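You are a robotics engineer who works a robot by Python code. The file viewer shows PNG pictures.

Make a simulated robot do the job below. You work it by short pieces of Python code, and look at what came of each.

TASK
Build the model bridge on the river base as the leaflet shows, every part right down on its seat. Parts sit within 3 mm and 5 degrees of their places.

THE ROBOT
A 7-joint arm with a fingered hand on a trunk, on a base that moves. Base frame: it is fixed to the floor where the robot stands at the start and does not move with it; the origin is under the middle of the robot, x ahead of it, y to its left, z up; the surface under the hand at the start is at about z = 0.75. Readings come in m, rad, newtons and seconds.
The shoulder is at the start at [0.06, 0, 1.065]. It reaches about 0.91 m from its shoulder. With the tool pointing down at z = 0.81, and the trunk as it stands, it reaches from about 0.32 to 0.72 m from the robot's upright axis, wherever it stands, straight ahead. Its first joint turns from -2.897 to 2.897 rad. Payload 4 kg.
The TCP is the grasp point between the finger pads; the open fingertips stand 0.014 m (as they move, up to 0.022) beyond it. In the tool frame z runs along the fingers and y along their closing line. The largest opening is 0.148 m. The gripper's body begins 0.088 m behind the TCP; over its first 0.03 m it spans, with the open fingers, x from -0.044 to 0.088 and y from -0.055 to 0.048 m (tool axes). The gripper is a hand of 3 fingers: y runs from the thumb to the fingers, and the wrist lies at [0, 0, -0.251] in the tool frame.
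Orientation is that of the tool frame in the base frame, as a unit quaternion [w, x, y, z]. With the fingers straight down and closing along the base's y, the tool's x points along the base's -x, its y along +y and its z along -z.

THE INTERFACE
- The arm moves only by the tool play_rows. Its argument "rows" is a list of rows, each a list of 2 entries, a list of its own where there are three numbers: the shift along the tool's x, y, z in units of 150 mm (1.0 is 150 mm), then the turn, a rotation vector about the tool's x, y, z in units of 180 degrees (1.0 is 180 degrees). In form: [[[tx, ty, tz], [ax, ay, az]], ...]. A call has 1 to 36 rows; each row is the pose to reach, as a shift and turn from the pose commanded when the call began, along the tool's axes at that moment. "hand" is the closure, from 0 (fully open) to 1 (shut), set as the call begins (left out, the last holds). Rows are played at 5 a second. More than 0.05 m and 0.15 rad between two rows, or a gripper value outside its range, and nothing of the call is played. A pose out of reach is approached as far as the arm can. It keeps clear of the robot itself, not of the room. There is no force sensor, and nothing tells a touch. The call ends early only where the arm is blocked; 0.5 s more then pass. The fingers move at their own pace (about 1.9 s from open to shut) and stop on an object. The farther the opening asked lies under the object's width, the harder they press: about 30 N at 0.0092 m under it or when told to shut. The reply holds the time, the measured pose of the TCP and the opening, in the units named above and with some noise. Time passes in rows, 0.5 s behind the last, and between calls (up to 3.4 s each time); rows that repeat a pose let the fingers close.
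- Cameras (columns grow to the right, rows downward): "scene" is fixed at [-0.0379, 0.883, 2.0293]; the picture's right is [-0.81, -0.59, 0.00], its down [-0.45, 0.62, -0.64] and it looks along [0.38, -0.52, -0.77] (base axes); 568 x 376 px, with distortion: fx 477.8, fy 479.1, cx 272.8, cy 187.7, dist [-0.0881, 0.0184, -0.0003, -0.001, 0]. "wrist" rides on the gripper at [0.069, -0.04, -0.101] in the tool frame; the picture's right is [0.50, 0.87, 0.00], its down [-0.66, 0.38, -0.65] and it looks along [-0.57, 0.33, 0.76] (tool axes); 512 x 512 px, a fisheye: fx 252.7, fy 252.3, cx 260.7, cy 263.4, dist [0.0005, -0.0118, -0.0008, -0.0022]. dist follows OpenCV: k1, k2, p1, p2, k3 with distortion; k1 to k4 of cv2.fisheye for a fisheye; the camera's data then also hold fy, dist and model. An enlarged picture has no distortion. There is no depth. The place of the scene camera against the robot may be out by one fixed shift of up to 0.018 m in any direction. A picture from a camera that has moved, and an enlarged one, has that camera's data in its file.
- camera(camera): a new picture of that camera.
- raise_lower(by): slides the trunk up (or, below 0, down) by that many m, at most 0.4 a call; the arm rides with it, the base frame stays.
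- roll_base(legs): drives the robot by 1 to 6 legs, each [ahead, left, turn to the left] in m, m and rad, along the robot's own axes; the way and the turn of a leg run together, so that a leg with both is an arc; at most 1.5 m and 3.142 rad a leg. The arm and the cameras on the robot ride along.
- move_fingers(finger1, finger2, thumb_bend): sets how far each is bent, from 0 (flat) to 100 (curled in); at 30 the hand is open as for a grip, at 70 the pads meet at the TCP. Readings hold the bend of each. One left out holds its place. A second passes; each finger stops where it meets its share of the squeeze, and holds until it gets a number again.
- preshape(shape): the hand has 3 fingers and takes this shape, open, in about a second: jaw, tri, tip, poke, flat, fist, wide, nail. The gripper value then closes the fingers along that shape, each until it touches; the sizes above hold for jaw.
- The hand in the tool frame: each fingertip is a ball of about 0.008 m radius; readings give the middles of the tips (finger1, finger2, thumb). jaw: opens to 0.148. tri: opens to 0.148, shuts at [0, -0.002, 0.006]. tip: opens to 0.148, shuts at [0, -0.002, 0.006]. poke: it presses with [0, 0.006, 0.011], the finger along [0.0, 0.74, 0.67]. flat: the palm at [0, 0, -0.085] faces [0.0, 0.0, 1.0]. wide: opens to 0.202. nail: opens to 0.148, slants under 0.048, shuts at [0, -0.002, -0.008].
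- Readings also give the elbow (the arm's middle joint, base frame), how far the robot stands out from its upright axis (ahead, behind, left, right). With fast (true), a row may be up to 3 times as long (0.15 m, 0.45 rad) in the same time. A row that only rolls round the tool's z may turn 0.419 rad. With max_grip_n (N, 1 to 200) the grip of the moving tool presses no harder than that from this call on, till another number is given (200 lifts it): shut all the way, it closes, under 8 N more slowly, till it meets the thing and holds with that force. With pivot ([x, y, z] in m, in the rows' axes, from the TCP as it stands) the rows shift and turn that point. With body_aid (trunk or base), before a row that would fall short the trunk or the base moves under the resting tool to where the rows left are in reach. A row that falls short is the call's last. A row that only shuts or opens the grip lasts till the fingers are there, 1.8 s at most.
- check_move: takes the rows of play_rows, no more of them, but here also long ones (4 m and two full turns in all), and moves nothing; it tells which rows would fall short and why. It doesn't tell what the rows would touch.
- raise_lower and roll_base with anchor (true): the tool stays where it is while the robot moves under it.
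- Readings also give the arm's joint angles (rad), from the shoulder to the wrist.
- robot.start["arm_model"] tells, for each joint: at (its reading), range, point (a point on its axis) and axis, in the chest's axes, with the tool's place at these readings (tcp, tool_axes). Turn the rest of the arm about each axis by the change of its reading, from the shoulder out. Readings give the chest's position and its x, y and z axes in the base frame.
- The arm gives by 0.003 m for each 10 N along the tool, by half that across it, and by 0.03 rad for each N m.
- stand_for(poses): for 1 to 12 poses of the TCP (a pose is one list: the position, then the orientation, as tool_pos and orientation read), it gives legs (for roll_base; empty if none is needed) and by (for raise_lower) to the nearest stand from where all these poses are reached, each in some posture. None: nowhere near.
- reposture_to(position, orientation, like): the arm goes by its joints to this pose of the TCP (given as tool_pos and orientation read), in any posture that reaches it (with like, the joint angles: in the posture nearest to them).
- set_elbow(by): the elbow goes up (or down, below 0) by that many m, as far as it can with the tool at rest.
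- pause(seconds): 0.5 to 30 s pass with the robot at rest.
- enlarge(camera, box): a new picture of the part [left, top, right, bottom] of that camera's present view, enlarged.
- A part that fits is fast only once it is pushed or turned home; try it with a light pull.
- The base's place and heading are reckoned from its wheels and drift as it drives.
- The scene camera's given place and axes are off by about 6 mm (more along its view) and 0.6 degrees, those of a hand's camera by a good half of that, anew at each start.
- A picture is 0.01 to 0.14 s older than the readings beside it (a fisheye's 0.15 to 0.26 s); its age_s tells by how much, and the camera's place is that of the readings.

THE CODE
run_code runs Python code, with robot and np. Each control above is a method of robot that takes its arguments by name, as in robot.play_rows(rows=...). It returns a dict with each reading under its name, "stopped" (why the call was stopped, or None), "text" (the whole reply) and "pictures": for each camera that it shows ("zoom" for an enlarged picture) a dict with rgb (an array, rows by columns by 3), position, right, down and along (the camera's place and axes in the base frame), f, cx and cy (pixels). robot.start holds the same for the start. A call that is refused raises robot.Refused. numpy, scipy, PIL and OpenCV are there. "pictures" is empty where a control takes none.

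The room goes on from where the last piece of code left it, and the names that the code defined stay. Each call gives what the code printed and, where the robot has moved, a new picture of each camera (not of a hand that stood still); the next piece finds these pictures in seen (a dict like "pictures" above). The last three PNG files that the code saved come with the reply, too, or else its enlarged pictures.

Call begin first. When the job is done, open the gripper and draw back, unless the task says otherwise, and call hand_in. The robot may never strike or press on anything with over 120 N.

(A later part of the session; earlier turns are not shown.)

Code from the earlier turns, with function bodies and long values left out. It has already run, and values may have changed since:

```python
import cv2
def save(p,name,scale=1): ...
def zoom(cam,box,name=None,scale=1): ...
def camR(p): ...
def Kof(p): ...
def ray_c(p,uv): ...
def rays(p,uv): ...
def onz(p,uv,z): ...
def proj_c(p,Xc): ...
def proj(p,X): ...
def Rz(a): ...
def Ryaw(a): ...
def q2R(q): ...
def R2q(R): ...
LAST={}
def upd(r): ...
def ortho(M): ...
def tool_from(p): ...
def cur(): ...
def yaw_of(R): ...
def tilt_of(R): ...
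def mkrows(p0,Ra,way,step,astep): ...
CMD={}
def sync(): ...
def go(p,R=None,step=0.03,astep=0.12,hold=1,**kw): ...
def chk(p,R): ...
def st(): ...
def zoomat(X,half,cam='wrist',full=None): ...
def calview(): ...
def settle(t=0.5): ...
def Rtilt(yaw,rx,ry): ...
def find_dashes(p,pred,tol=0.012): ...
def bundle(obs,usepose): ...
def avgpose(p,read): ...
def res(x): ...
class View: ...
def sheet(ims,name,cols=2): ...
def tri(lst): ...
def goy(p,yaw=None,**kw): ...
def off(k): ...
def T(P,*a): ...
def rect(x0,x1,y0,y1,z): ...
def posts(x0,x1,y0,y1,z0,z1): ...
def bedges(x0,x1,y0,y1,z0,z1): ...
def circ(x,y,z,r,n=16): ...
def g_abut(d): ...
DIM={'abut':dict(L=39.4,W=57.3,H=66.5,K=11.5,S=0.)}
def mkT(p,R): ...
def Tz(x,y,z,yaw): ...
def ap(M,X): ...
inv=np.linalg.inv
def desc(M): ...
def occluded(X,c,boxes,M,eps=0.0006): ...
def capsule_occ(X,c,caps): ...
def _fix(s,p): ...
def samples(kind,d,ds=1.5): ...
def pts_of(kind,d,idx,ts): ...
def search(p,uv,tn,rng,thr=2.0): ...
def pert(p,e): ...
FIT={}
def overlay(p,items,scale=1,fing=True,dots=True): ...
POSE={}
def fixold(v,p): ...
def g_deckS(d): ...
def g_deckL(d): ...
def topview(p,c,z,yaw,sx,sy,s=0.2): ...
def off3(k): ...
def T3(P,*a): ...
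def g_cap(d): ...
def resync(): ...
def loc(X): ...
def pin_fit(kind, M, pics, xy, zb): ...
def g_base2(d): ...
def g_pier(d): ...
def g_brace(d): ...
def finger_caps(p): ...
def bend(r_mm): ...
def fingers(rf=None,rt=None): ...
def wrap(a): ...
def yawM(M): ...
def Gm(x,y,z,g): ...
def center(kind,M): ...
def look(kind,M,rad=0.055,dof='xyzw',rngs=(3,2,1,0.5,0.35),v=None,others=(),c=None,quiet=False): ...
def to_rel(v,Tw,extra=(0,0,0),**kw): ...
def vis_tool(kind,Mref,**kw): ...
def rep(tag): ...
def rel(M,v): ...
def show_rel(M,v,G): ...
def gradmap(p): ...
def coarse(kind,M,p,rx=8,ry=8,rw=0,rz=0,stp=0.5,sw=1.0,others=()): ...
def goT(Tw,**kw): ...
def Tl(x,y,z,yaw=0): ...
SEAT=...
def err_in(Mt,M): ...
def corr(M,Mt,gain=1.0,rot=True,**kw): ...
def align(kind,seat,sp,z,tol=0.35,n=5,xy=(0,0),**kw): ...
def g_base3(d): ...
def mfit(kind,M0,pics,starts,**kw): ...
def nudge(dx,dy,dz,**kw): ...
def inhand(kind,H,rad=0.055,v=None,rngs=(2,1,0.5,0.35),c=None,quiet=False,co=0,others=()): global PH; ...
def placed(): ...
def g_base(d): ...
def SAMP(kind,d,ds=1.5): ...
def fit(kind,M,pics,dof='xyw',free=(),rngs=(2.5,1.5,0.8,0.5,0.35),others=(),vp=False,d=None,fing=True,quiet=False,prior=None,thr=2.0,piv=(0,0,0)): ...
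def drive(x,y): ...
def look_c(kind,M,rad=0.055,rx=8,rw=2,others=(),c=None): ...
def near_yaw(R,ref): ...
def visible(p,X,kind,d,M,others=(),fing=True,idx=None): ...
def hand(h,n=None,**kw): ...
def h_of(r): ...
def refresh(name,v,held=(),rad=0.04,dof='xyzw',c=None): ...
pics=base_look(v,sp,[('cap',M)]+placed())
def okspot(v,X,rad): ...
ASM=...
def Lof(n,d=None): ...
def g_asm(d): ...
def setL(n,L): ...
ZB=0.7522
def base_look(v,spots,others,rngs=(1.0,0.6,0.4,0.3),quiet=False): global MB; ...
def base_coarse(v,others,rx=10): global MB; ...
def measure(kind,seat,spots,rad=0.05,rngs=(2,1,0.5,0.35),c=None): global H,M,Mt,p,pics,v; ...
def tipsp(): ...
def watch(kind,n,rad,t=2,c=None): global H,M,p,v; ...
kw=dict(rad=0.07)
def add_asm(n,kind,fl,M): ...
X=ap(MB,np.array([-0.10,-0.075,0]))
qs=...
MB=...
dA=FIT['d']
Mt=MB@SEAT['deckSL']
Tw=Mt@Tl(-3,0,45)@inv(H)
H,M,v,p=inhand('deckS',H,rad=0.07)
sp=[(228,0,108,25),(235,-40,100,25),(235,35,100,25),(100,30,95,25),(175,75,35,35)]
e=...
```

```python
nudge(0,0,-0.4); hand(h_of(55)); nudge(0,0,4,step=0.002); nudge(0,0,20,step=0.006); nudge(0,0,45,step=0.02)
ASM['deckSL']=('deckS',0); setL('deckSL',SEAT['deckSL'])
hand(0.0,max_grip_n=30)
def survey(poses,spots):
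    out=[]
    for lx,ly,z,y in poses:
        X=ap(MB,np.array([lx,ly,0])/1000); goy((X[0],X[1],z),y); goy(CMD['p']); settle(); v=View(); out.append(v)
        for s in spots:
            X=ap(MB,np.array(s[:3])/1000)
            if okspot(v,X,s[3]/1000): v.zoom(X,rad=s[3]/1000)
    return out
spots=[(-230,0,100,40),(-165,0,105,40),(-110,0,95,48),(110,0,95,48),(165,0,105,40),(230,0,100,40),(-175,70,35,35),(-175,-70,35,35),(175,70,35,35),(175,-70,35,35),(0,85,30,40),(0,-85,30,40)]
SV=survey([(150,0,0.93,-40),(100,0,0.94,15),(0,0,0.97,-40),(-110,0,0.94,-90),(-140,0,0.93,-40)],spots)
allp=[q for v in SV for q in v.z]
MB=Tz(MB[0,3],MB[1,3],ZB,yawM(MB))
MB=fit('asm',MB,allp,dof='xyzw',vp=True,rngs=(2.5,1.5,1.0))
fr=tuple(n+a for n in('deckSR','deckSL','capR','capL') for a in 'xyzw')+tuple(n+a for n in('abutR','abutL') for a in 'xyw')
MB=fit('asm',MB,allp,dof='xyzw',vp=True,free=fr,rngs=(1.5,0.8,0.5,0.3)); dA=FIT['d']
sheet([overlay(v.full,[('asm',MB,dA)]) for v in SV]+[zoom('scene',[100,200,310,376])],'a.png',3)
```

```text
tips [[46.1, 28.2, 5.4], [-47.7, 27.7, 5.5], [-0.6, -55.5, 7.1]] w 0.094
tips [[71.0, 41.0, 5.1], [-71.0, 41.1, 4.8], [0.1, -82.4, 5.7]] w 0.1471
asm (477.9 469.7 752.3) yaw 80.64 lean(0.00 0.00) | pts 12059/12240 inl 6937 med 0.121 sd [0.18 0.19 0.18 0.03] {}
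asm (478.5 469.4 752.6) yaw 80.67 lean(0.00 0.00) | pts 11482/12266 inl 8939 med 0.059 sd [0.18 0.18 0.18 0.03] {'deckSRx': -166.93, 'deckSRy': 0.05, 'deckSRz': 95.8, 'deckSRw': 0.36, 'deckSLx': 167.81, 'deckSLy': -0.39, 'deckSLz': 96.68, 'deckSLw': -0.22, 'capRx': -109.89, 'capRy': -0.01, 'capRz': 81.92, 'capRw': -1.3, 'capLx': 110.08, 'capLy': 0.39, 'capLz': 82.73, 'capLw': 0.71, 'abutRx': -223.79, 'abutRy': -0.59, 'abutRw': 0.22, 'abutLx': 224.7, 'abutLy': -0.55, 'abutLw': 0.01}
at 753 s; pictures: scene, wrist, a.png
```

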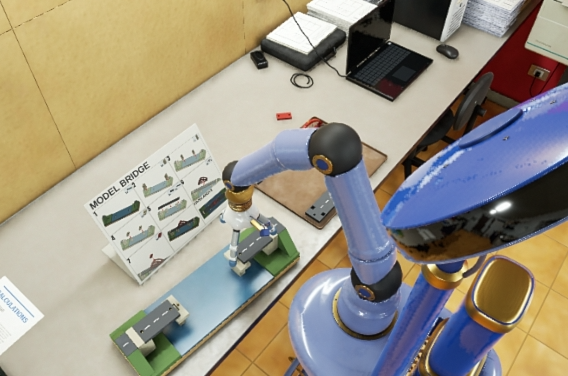

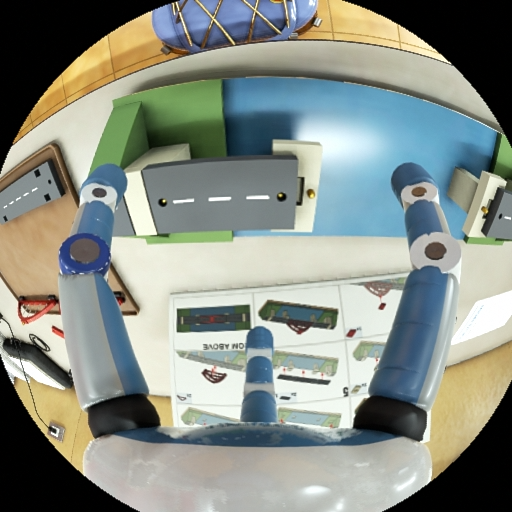

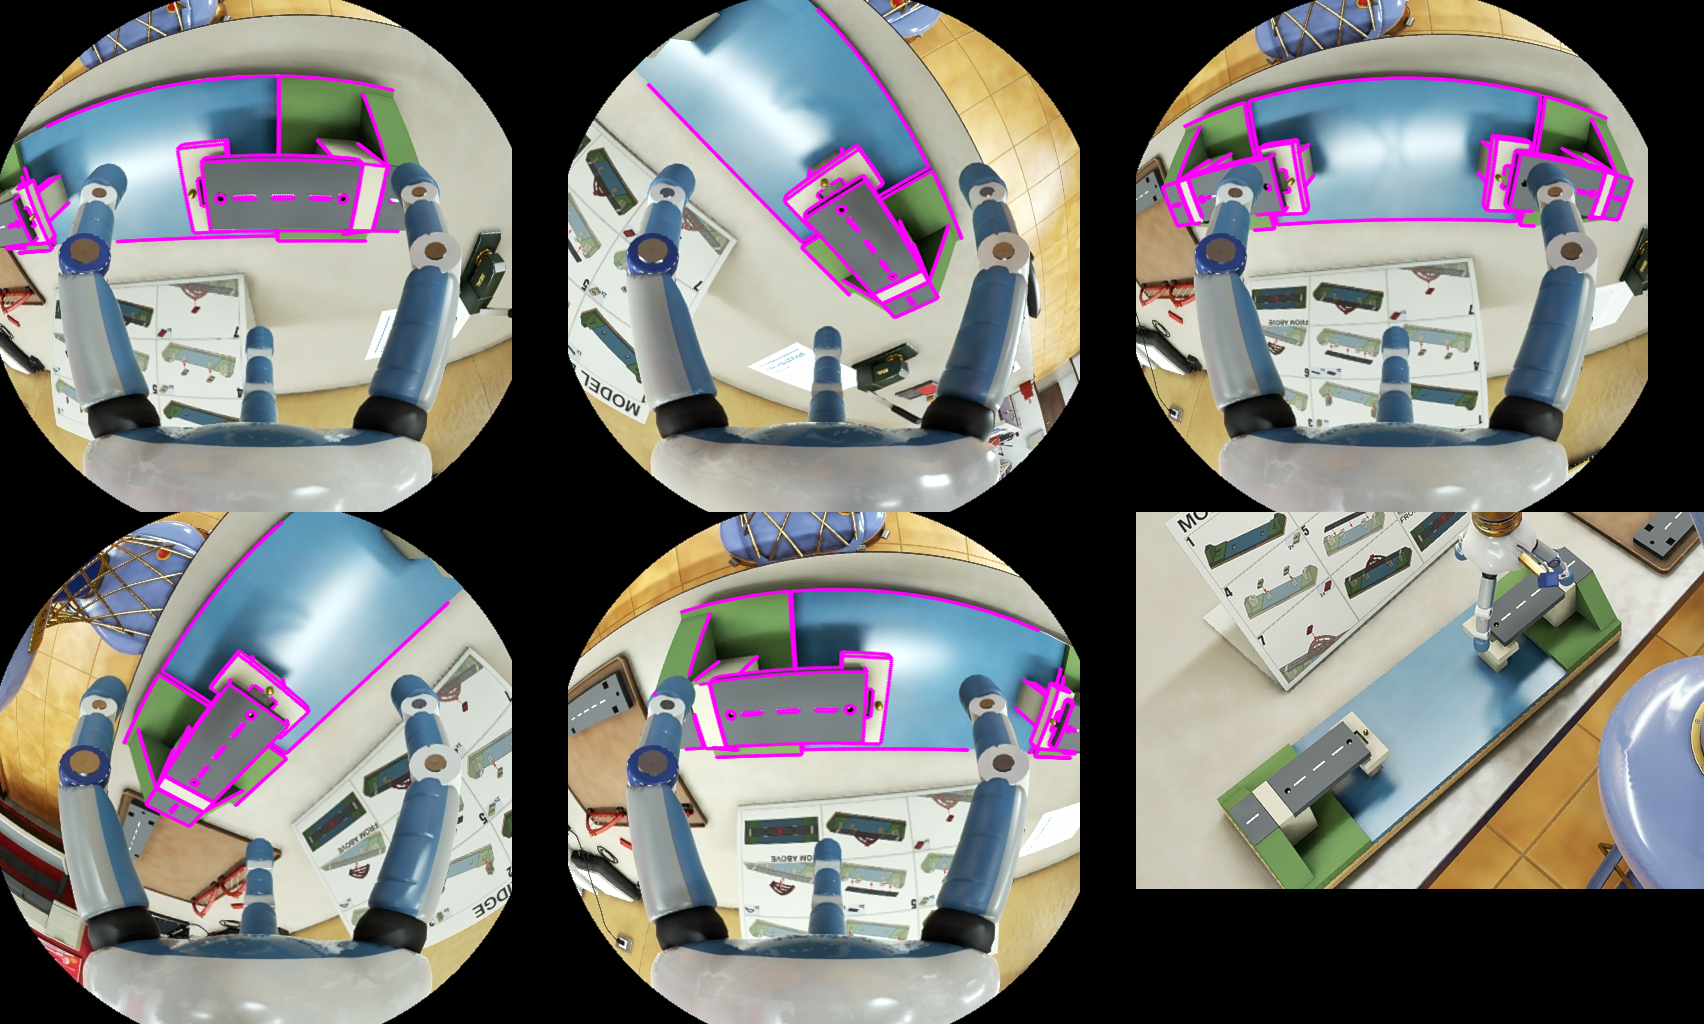

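```python
DIM['asm']=dict(dA)
print(DIM)
import inspect
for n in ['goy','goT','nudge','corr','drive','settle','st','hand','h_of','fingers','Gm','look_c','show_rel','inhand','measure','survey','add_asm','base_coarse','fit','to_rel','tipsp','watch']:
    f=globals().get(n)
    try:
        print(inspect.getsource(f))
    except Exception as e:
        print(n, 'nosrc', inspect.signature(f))
print(CMD, POSE.keys(), SEAT.keys(), ASM)
```

```text
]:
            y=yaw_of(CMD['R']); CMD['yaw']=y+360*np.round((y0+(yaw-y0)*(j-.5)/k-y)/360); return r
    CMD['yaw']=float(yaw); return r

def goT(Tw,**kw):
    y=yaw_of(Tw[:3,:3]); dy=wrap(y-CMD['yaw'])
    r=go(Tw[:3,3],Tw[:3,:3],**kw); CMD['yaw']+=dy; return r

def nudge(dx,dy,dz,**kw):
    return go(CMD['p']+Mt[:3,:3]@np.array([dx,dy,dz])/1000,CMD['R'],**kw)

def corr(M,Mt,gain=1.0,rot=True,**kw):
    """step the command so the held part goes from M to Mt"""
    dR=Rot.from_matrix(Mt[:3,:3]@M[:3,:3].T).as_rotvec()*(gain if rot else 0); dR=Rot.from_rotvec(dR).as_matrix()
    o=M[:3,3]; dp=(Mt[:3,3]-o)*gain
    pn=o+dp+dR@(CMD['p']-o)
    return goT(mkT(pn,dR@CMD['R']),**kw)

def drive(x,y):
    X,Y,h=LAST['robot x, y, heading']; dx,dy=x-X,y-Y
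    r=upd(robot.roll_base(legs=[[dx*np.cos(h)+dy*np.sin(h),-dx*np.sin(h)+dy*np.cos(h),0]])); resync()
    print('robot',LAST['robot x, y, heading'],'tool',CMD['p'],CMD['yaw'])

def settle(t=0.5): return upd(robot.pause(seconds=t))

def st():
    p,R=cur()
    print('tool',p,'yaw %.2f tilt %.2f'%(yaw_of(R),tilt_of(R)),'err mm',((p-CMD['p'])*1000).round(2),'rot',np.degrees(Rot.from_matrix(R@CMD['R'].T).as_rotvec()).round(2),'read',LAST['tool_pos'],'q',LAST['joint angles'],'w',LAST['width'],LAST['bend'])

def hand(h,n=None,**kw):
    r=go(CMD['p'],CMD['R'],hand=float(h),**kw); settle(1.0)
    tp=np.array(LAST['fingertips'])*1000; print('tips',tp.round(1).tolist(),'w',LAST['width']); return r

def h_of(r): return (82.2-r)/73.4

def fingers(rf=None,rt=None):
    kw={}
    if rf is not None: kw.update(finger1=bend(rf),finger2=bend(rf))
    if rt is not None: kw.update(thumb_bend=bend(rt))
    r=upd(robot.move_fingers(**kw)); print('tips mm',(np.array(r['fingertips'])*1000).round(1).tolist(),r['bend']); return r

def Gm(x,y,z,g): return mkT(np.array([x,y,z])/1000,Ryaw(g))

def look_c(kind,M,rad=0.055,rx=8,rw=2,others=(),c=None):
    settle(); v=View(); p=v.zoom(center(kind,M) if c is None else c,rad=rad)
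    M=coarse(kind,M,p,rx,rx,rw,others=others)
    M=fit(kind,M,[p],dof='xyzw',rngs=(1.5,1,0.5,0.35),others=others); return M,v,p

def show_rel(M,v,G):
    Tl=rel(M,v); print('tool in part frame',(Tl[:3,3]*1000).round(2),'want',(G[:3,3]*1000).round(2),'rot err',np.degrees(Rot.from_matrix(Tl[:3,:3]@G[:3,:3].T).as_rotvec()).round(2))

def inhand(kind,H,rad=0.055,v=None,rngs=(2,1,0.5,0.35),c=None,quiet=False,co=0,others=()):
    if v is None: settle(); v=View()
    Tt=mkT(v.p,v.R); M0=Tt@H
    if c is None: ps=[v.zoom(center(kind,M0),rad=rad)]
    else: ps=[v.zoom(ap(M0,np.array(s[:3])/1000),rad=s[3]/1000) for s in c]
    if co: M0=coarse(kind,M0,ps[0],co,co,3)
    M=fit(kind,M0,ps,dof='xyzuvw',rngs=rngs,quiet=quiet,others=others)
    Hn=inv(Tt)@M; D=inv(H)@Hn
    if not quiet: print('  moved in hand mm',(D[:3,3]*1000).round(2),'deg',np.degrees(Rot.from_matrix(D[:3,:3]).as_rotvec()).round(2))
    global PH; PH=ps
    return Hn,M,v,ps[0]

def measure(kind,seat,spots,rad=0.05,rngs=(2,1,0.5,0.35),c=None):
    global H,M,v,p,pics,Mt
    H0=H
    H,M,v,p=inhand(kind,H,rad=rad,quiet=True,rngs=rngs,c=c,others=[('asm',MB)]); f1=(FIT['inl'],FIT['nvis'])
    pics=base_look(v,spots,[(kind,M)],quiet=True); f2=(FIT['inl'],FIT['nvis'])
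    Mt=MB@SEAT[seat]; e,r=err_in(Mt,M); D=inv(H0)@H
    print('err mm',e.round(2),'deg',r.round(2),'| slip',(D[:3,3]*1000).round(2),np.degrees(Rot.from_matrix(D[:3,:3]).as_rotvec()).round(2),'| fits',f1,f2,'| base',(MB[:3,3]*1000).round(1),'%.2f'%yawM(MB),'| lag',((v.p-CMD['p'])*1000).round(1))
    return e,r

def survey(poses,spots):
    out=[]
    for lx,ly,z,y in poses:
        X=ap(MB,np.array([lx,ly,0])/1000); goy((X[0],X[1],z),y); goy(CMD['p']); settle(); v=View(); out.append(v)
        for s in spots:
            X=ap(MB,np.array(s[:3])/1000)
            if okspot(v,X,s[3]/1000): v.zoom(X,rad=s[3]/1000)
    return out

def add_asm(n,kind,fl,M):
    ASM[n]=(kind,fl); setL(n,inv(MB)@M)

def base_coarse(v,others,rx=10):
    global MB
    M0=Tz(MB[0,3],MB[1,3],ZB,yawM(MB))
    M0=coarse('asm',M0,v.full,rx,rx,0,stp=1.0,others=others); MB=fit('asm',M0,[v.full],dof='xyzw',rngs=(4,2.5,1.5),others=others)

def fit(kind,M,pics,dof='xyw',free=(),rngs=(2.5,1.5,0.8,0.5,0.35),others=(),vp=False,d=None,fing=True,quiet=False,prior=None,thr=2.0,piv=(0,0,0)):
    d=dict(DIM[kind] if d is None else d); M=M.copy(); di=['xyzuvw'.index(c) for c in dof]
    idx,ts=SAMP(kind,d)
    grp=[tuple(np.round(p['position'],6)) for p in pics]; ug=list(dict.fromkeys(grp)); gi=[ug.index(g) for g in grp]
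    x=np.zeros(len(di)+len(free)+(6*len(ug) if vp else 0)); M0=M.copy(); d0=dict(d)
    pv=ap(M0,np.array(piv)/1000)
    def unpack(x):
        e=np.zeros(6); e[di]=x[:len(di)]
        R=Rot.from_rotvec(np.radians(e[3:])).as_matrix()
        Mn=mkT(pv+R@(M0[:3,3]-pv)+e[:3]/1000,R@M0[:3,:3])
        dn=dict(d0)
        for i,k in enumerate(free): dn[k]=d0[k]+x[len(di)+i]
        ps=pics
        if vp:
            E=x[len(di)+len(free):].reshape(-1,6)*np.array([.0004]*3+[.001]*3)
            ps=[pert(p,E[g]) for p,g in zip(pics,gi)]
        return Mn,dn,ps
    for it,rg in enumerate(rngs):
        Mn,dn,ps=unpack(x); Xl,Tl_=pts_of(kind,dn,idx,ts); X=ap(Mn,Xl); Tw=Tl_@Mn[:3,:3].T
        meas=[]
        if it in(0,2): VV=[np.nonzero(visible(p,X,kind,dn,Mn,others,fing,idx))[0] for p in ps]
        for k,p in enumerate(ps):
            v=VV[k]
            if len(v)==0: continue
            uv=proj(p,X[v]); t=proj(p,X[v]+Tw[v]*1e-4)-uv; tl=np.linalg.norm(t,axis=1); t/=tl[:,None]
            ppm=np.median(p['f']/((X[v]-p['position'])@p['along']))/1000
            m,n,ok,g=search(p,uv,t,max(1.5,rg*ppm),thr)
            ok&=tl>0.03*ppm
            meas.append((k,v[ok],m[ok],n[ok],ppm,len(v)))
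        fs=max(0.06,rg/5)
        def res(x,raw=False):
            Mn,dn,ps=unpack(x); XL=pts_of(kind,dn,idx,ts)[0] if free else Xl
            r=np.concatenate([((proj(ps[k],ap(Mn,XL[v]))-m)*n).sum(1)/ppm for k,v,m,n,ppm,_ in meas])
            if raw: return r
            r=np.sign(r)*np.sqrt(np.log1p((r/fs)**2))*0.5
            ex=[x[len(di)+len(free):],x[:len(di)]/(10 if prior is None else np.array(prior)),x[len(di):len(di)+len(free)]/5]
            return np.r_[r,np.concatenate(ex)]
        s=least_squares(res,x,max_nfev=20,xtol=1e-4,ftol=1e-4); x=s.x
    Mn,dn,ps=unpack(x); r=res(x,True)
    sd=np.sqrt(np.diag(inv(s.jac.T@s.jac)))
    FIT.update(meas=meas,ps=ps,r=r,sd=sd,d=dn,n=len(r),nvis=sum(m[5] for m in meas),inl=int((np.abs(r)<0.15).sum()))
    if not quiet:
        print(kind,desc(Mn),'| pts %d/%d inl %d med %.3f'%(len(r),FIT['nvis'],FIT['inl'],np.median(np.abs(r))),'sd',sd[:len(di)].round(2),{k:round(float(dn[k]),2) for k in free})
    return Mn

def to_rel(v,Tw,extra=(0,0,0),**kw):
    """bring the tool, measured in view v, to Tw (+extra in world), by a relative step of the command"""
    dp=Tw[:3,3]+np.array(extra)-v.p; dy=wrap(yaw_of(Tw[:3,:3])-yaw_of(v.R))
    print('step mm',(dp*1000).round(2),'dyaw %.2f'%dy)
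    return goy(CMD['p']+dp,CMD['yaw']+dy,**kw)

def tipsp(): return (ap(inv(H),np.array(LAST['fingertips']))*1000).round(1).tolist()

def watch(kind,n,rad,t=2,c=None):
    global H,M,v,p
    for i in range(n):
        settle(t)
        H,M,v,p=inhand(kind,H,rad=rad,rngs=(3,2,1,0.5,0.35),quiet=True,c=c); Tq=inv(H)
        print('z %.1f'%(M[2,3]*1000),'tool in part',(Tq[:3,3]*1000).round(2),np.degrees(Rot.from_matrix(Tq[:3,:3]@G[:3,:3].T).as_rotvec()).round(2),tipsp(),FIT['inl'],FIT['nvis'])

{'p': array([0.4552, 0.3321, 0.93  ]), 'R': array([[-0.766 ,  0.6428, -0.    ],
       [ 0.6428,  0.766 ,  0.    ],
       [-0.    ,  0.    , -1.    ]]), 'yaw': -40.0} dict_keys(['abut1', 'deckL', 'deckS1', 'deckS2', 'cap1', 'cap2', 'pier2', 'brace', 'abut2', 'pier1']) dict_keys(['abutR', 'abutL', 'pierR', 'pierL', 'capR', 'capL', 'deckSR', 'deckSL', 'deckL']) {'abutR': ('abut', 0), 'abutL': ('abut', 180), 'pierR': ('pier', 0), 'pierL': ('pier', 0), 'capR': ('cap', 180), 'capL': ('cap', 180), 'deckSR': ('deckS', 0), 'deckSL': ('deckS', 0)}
at 753 s; pictures: none, as the robot has not moved
```

```python
from PIL import Image
r=robot.camera(camera='scene'); im=r['pictures']['scene']['rgb']
Image.fromarray(im).resize((1136,752),Image.LANCZOS).save('scene_now.png')
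import os; print(sorted(os.listdir('.'))[:200])
```

```text
['.link', '.mark', '.new', '.shown', 'a.png', 'b.png', 'c.png', 'now.json', 'pics', 'printed.txt', 'scene_now.png']
at 753 s; pictures: scene_now.png
```

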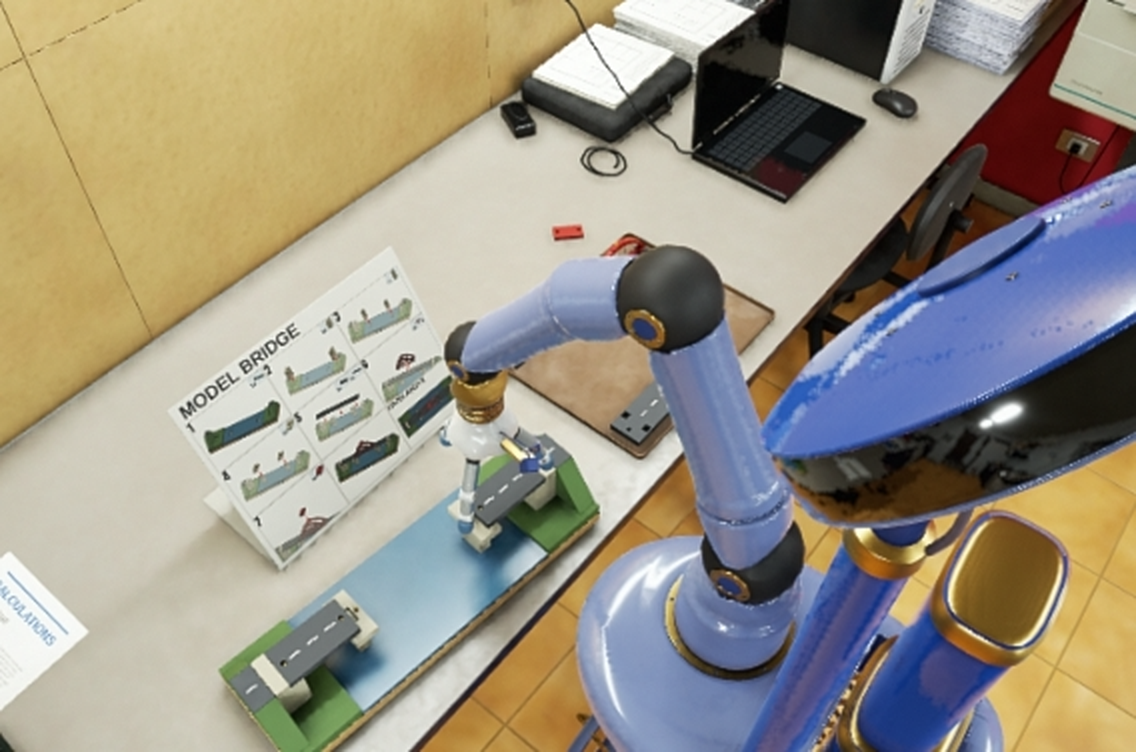

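```python
SEAT['deckL']=Tl(0.1,0,96.5,0.15)
goy((CMD['p'][0],CMD['p'][1],0.97),CMD['yaw']); st()
z1=zoom('scene',(125,170,235,290),'a.png',2)
print(LAST.keys())
print(desc(POSE['deckL']), desc(POSE['brace']))
```

```text
tool [0.4557 0.3336 0.9693] yaw -40.11 tilt 0.22 err mm [ 0.52  1.49 -0.7 ] rot [ 0.22 -0.05 -0.11] read [0.4569, 0.3318, 0.969] q [-0.012, 0.241, 0.019, 2.086, -0.002, 0.815, -0.843] w 0.1471 [30.0, 30.0, 30.0]
dict_keys(['stopped', 'clock', 'tool_pos', 'orientation', 'width', 'shape', 'bend', 'fingertips', 'joint angles', 'elbow', 'trunk travel left (down, up)', 'robot x, y, heading', 'stands out', 'chest position', 'chest axes', "joints allow a turn about the tool's z of", 'out of reach, approached as far as the arm can'])
(392.8 -48.5 754.2) yaw 86.47 lean(0.00 0.00) (756.3 -300.3 749.6) yaw -46.28 lean(0.00 0.00)
at 754 s; pictures: scene, wrist, a.png
```

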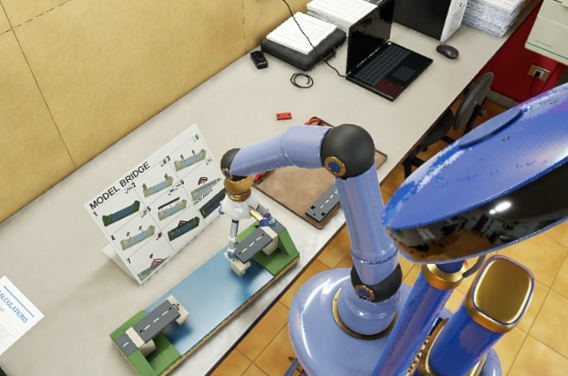

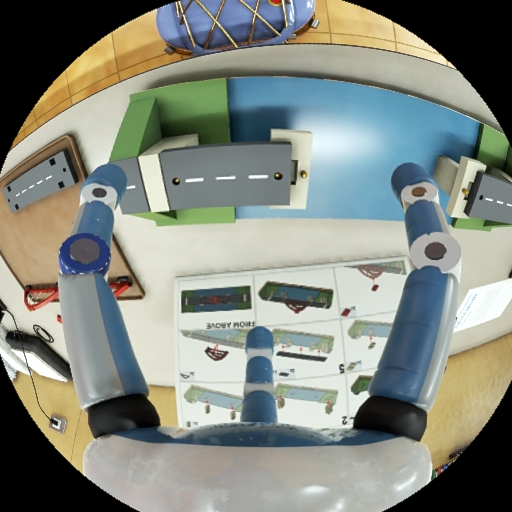

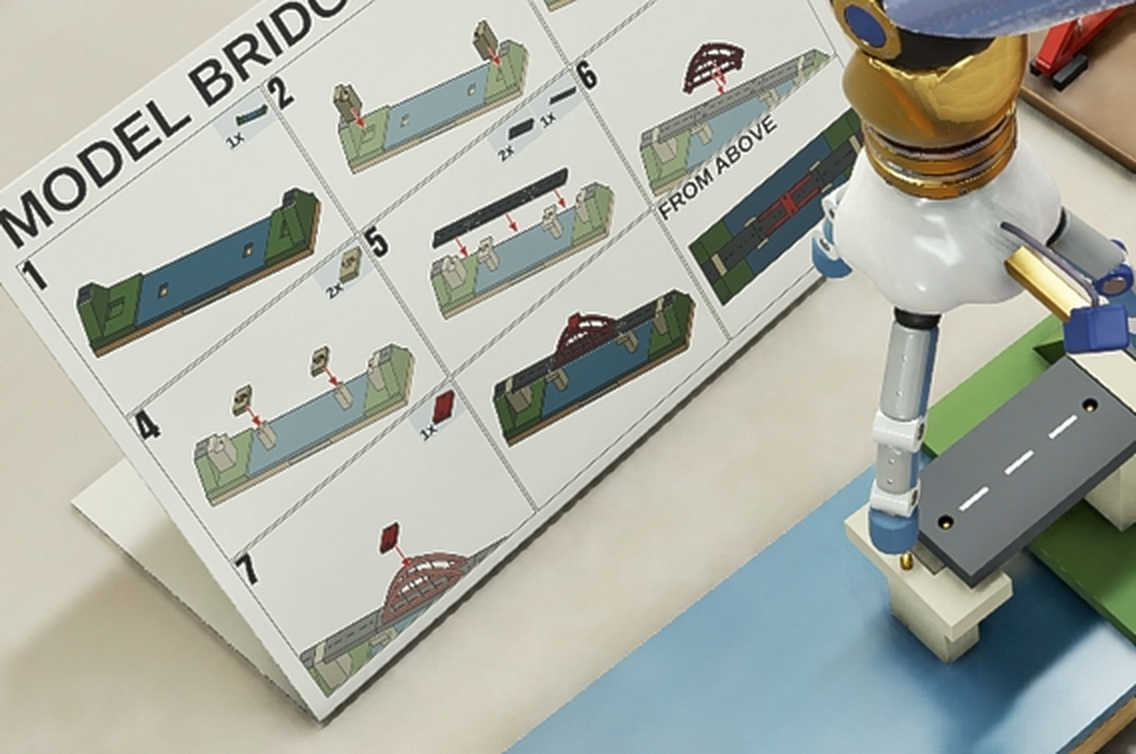

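```python
ims=[]
for box in [(172,270,262,330),(245,262,345,325),(320,245,415,320),(175,315,260,385)]:
    p_=zoom('wrist',box); ims.append(np.ascontiguousarray(p_['rgb'][::-1,::-1]))
    print(p_['rgb'].shape)
sheet(ims,'a.png',2)
```

```text
(512, 512, 3)
(512, 512, 3)
(512, 512, 3)
(512, 512, 3)
at 754 s; pictures: a.png
```

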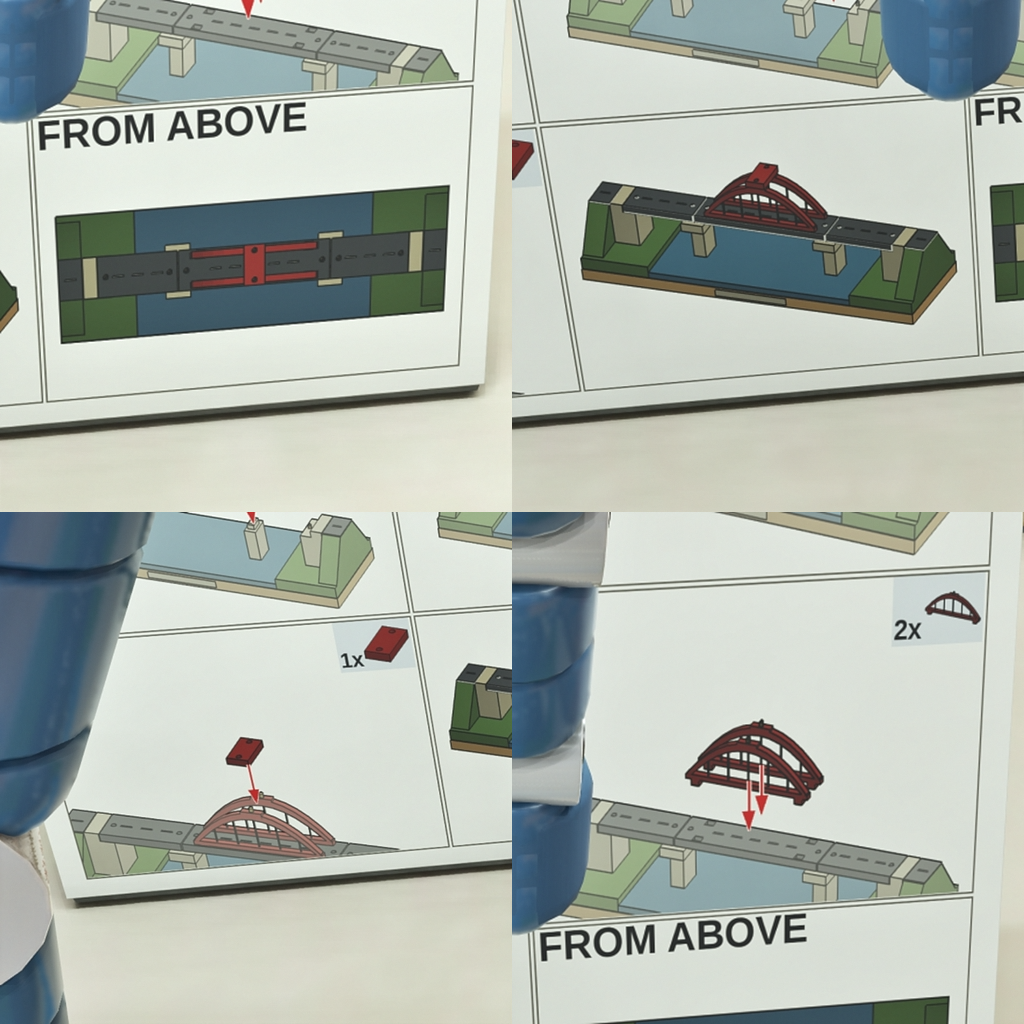

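```python
drive(0.0,-0.06)
st()
M=POSE['deckL'].copy(); M[:3,3]+=np.array([0.004,0.006,0])
goy((0.41,-0.045,0.90),-93.5); goy(CMD['p']); st()
M,v,p=look_c('deckL',M,rad=0.115,rx=12,rw=2)
sheet([overlay(p,[('deckL',M)],1.5),cv2.resize(v.full['rgb'],(768,768))],'a.png',2)
```

```text
robot [0.0017, -0.0538, -0.001] tool [ 0.4375 -0.0423  0.9685] -39.92860395178124
tool [ 0.437  -0.0423  0.9689] yaw -39.89 tilt 0.16 err mm [-0.57  0.01  0.38] rot [-0.02 -0.05  0.04] read [0.4381, -0.0423, 0.9681] q [-0.012, 0.243, 0.019, 2.086, -0.002, 0.815, -0.843] w 0.1471 [30.0, 30.0, 30.0]
tool [ 0.4065 -0.0444  0.8983] yaw -93.41 tilt 0.26 err mm [-3.49  0.58 -1.72] rot [-0.12 -0.23  0.09] read [0.407, -0.0454, 0.899] q [-0.159, 0.332, -0.143, 2.255, 0.084, 0.557, 0.01] w 0.1471 [30.0, 30.0, 30.0]
deckL (390.9 -47.7 754.3) yaw 86.64 lean(0.00 0.00) | pts 596/596 inl 417 med 0.071 sd [0.01 0.01 0.04 0.01] {}
at 760 s; pictures: scene, wrist, a.png
```

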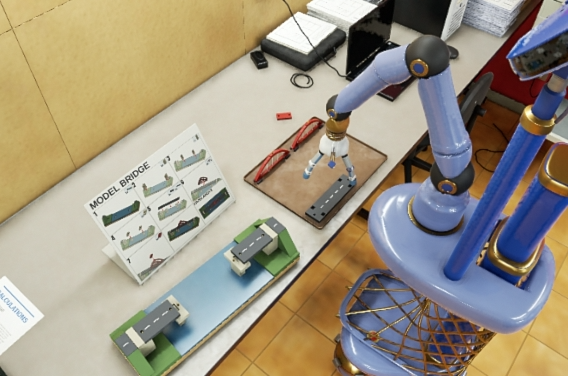

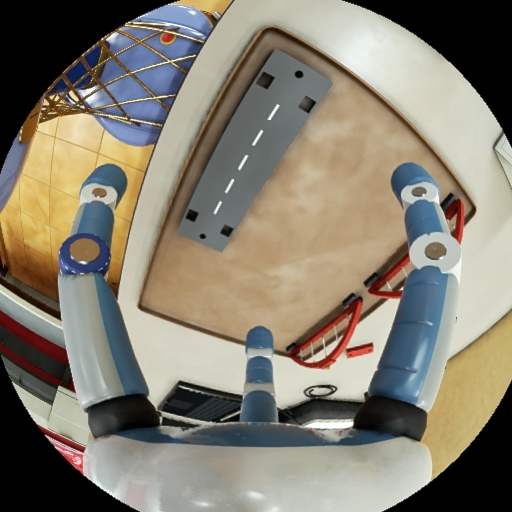

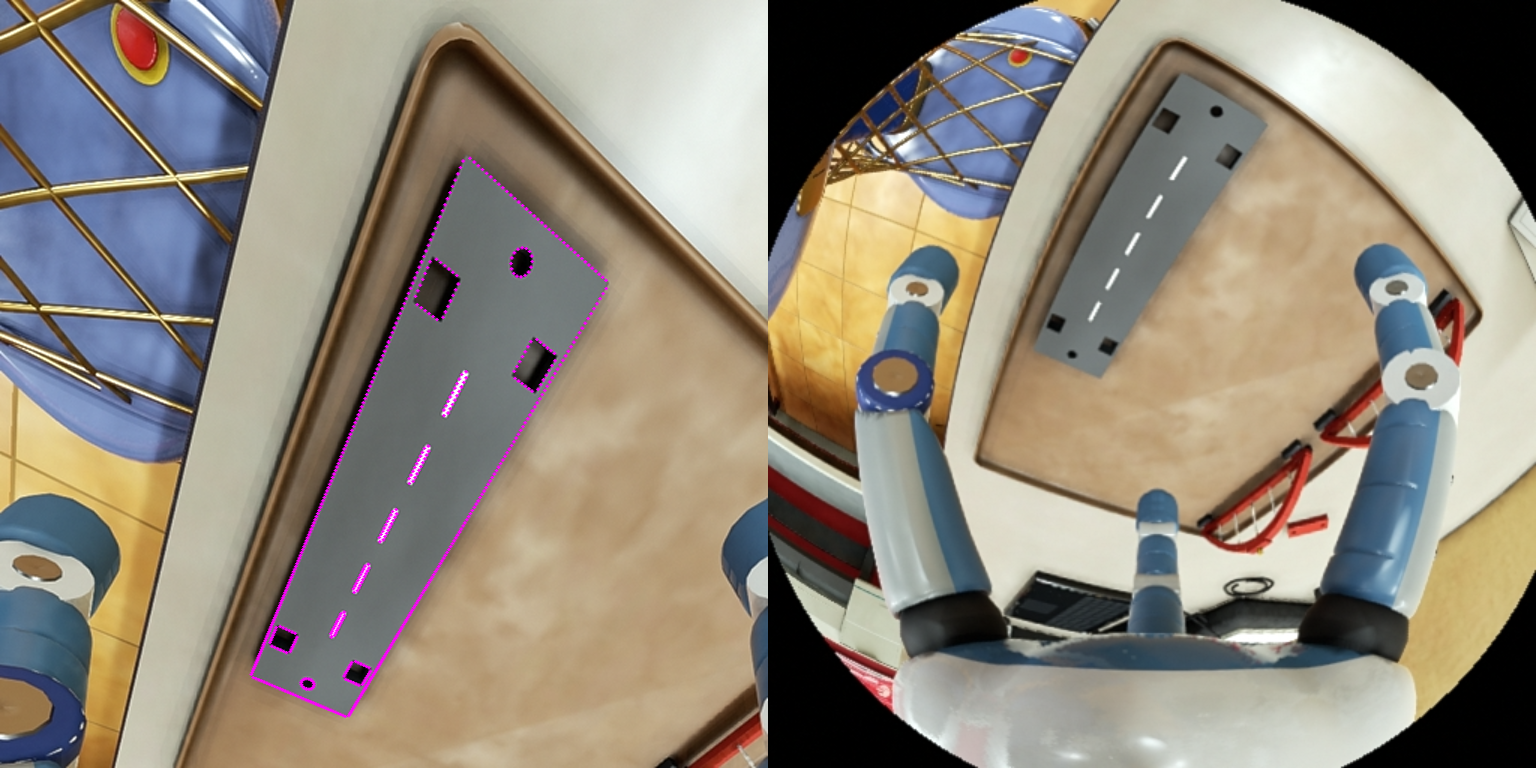

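```python
POSE['deckL']=M.copy()
hand(h_of(56),max_grip_n=10)
G=Gm(0,-12.4,15,180)
Tw=M@Gm(0,-17,50,180)
to_rel(v,Tw); goy(CMD['p']); st()
M,v,p=look_c('deckL',M,rad=0.10,rx=4,rw=1)
show_rel(M,v,G)
p2=v.zoom(ap(M,np.array([0.03,0.04,0.012])),rad=0.045)
t1=topview(p2,M[:3,3],M[2,3]+0.012,yawM(M),70,70,0.2)
sheet([overlay(p,[('deckL',M)],1.35),cv2.resize(p2['rgb'],(700,700)),t1],'a.png',2)
```

```text
tips [[47.8, 27.9, 5.6], [-48.2, 27.5, 5.8], [-0.3, -56.0, 6.4]] w 0.0953
step mm [  1.08  -3.75 -94.36] dyaw -0.00
tool [ 0.4137 -0.0479  0.8046] yaw -93.28 tilt 0.35 err mm [ 2.62  0.8  -1.03] rot [-0.19 -0.3   0.22] read [0.4145, -0.047, 0.8048] q [-0.091, 0.604, -0.079, 2.239, 0.141, 0.3, -0.051] w 0.0953 [45.0, 44.0, 44.0]
deckL (392.4 -47.5 753.1) yaw 86.72 lean(0.00 0.00) | pts 564/580 inl 352 med 0.099 sd [0.01 0.01 0.03 0.01] {}
tool in part frame [  1.23 -21.65  51.64] want [  0.  -12.4  15. ] rot err [-0.25  0.1  -0.01]
at 766 s; pictures: scene, wrist, a.png
```

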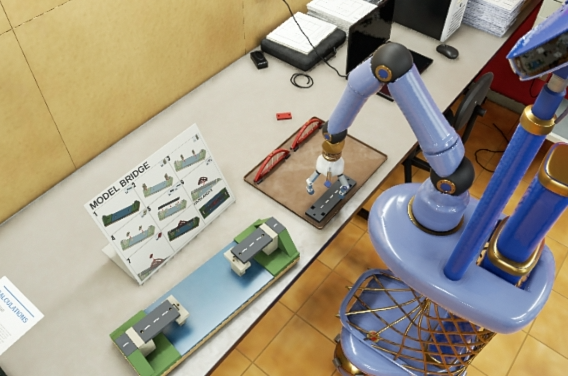

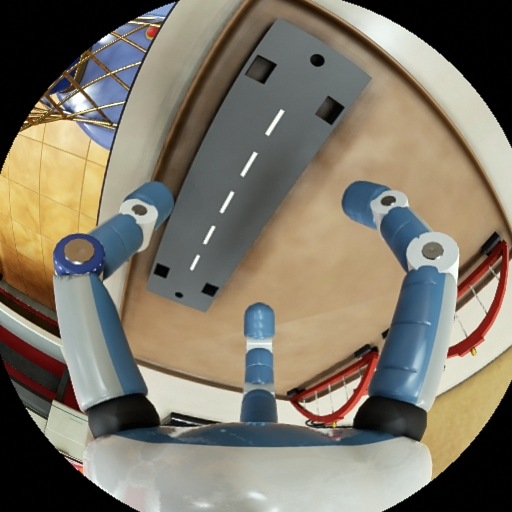

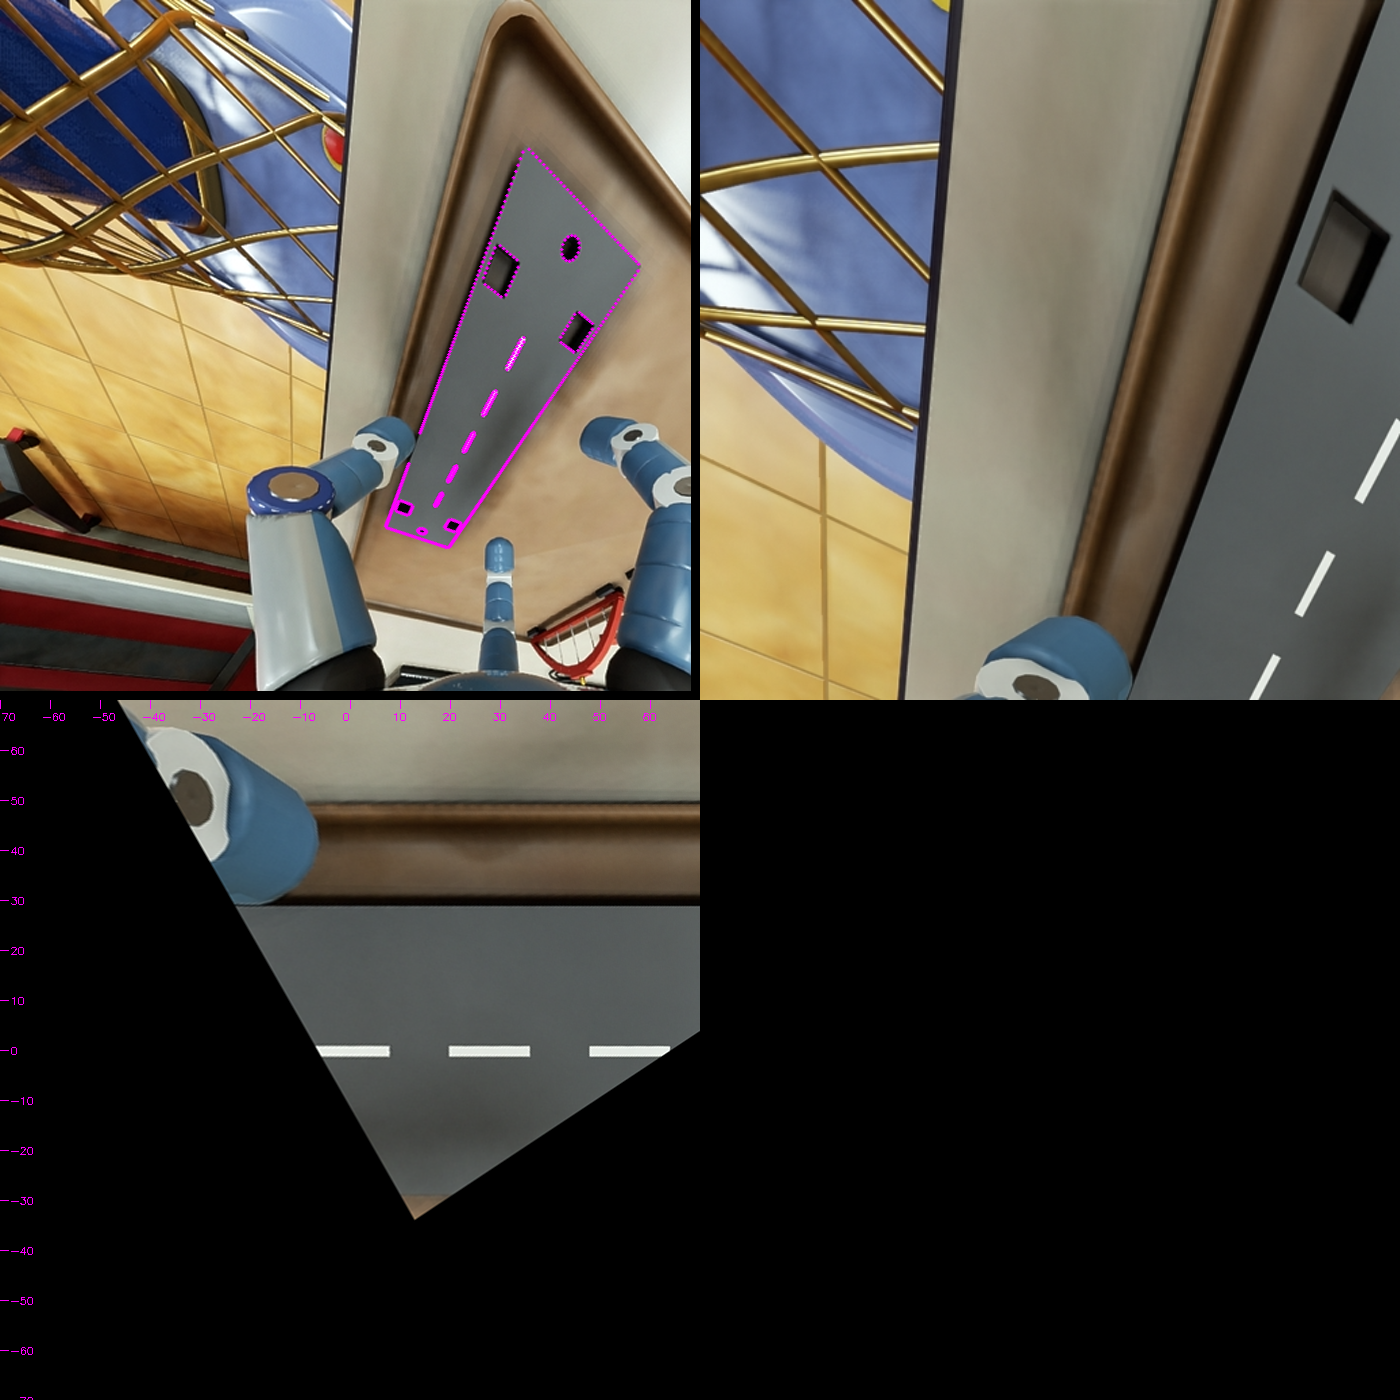

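```python
POSE['deckL']=M.copy()
to_rel(v,M@Gm(0,-18.8,34,180),step=0.006); goy(CMD['p']); st()
M,v,p=look('deckL',M,rad=0.09,rngs=(1.5,1,0.5,0.35)); show_rel(M,v,G)
to_rel(v,M@Gm(0,-18.6,28,180),step=0.004)
M,v,p=look('deckL',M,rad=0.09,rngs=(1.5,1,0.5,0.35)); show_rel(M,v,G)
```

```text
step mm [ -2.92  -1.07 -17.64] dyaw 0.01
tool [ 0.4079 -0.0509  0.7894] yaw -93.33 tilt 0.32 err mm [-0.31 -1.06  1.38] rot [-0.19 -0.26  0.15] read [0.4089, -0.0502, 0.7881] q [-0.07, 0.649, -0.063, 2.248, 0.145, 0.246, -0.065] w 0.0953 [45.0, 44.0, 44.0]
deckL (391.5 -47.4 754.1) yaw 86.65 lean(0.00 0.00) | pts 584/596 inl 380 med 0.080 sd [0.01 0.01 0.03 0.01] {}
tool in part frame [ -2.05 -17.04  34.63] want [  0.  -12.4  15. ] rot err [-0.23  0.17  0.03]
step mm [ 1.67  1.96 -6.63] dyaw -0.02
deckL (390.8 -47.5 752.8) yaw 86.61 lean(0.00 0.00) | pts 576/588 inl 383 med 0.086 sd [0.01 0.01 0.03 0.01] {}
tool in part frame [ -0.66 -17.88  27.96] want [  0.  -12.4  15. ] rot err [-0.24  0.16  0.03]
at 769 s; pictures: scene, wrist, 1827_zoom.png, 1831_zoom.png
```

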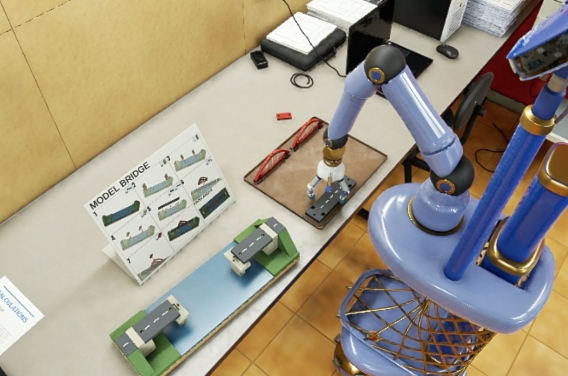

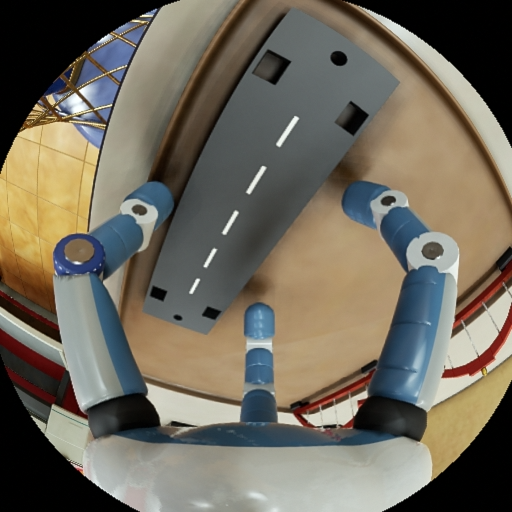

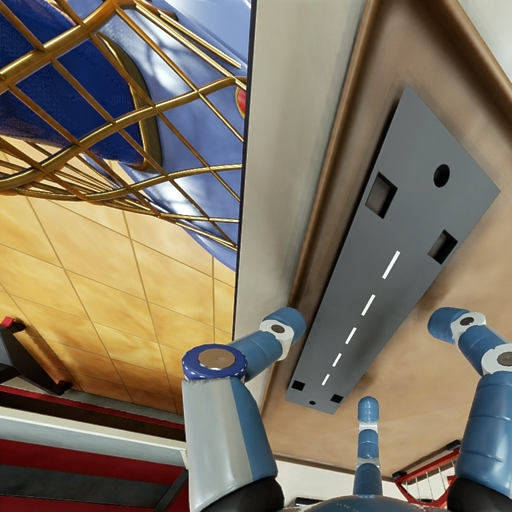

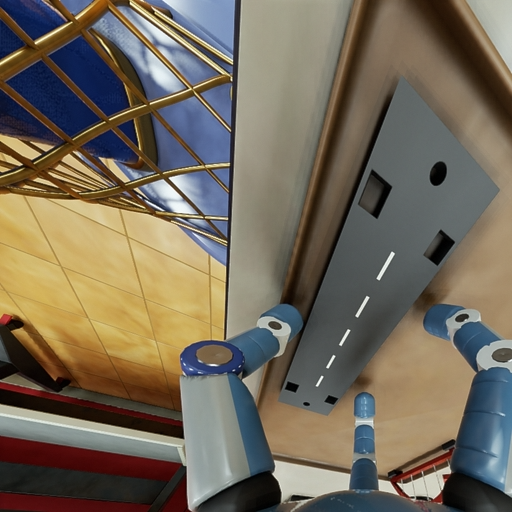

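```python
Mt=M.copy()
nudge(0,-0.3,-5,step=0.003)
M,v,p=look('deckL',M,rad=0.07,rngs=(1.5,1,0.5,0.35)); show_rel(M,v,G)
nudge(0,-7,0,step=0.002)
M,v,p=look_c('deckL',M,rad=0.07,rx=8,rw=2); show_rel(M,v,G); print(LAST['fingertips'])
sheet([overlay(p,[('deckL',M)],1.5)],'a.png',1)
```

```text
deckL (390.6 -47.7 753.7) yaw 86.68 lean(0.00 0.00) | pts 471/471 inl 397 med 0.030 sd [0.01 0.03 0.03 0.01] {}
tool in part frame [  0.32 -18.87  22.92] want [  0.  -12.4  15. ] rot err [-0.29  0.17  0.01]
deckL (394.6 -47.7 753.2) yaw 86.69 lean(0.00 0.00) | pts 471/471 inl 404 med 0.034 sd [0.01 0.02 0.02 0.01] {}
tool in part frame [  0.6  -21.4   23.46] want [  0.  -12.4  15. ] rot err [-0.18  0.15  0.07]
[[0.0478, 0.0279, 0.0056], [-0.0482, 0.0275, 0.0058], [-0.0003, -0.056, 0.0064]]
at 772 s; pictures: scene, wrist, a.png
```

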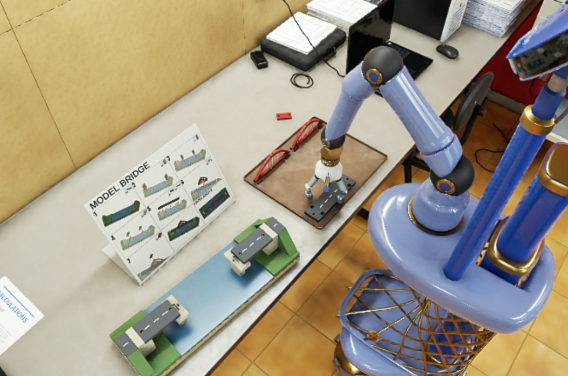

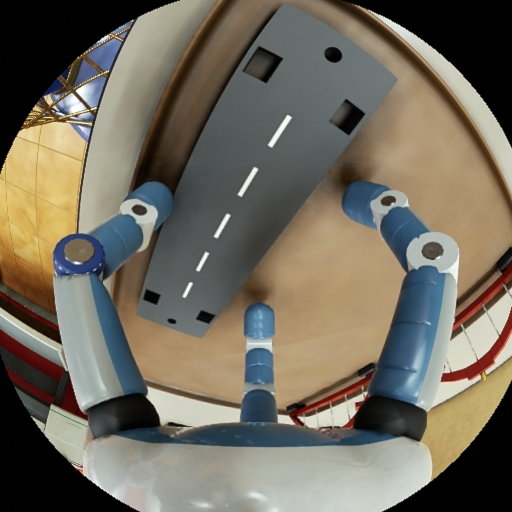

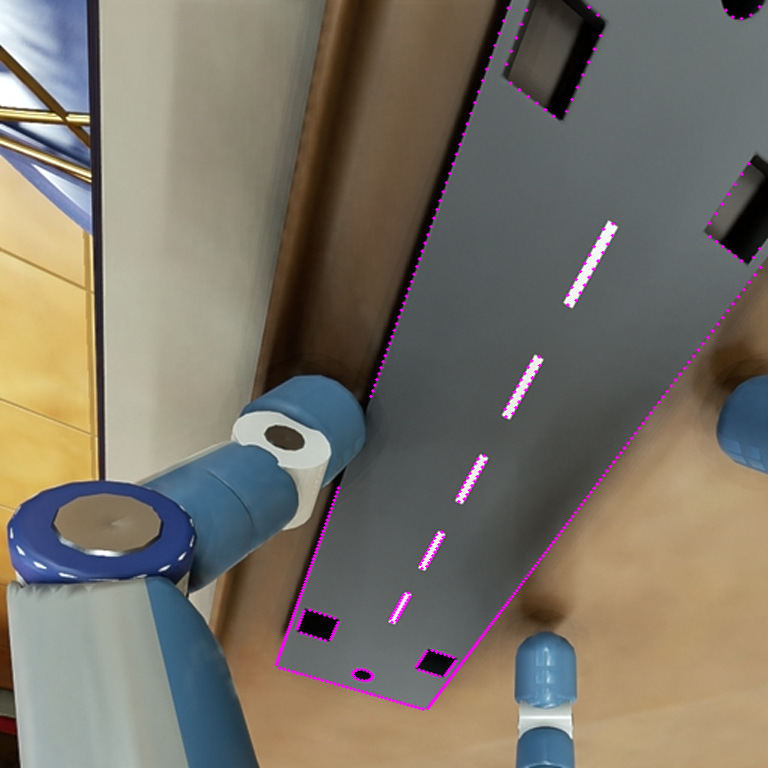

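```python
nudge(0,-20,-1,step=0.003)
M0=M.copy(); M0[:3,3]+=M[:3,:3]@np.array([0,-0.02,0])
M,v,p=look_c('deckL',M0,rad=0.07,rx=8,rw=3); show_rel(M,v,G)
Mt=M.copy()
to_rel(v,M@Gm(0,-13.5,21,180),step=0.003)
M,v,p=look_c('deckL',M,rad=0.07,rx=3,rw=1); show_rel(M,v,G)
sheet([overlay(p,[('deckL',M)],1.5)],'a.png',1)
```

```text
deckL (417.1 -48.3 753.4) yaw 85.72 lean(0.00 0.00) | pts 464/464 inl 390 med 0.035 sd [0.01 0.03 0.03 0.01] {}
tool in part frame [  1.73 -20.2   22.91] want [  0.  -12.4  15. ] rot err [-0.23  0.08  1.03]
step mm [-6.82 -1.23 -1.91] dyaw -1.03
deckL (415.6 -49.2 753.4) yaw 85.62 lean(0.00 0.00) | pts 484/484 inl 391 med 0.037 sd [0.01 0.03 0.03 0.01] {}
tool in part frame [ -0.77 -13.88  21.04] want [  0.  -12.4  15. ] rot err [-0.2   0.17 -0.1 ]
at 776 s; pictures: scene, wrist, a.png
```

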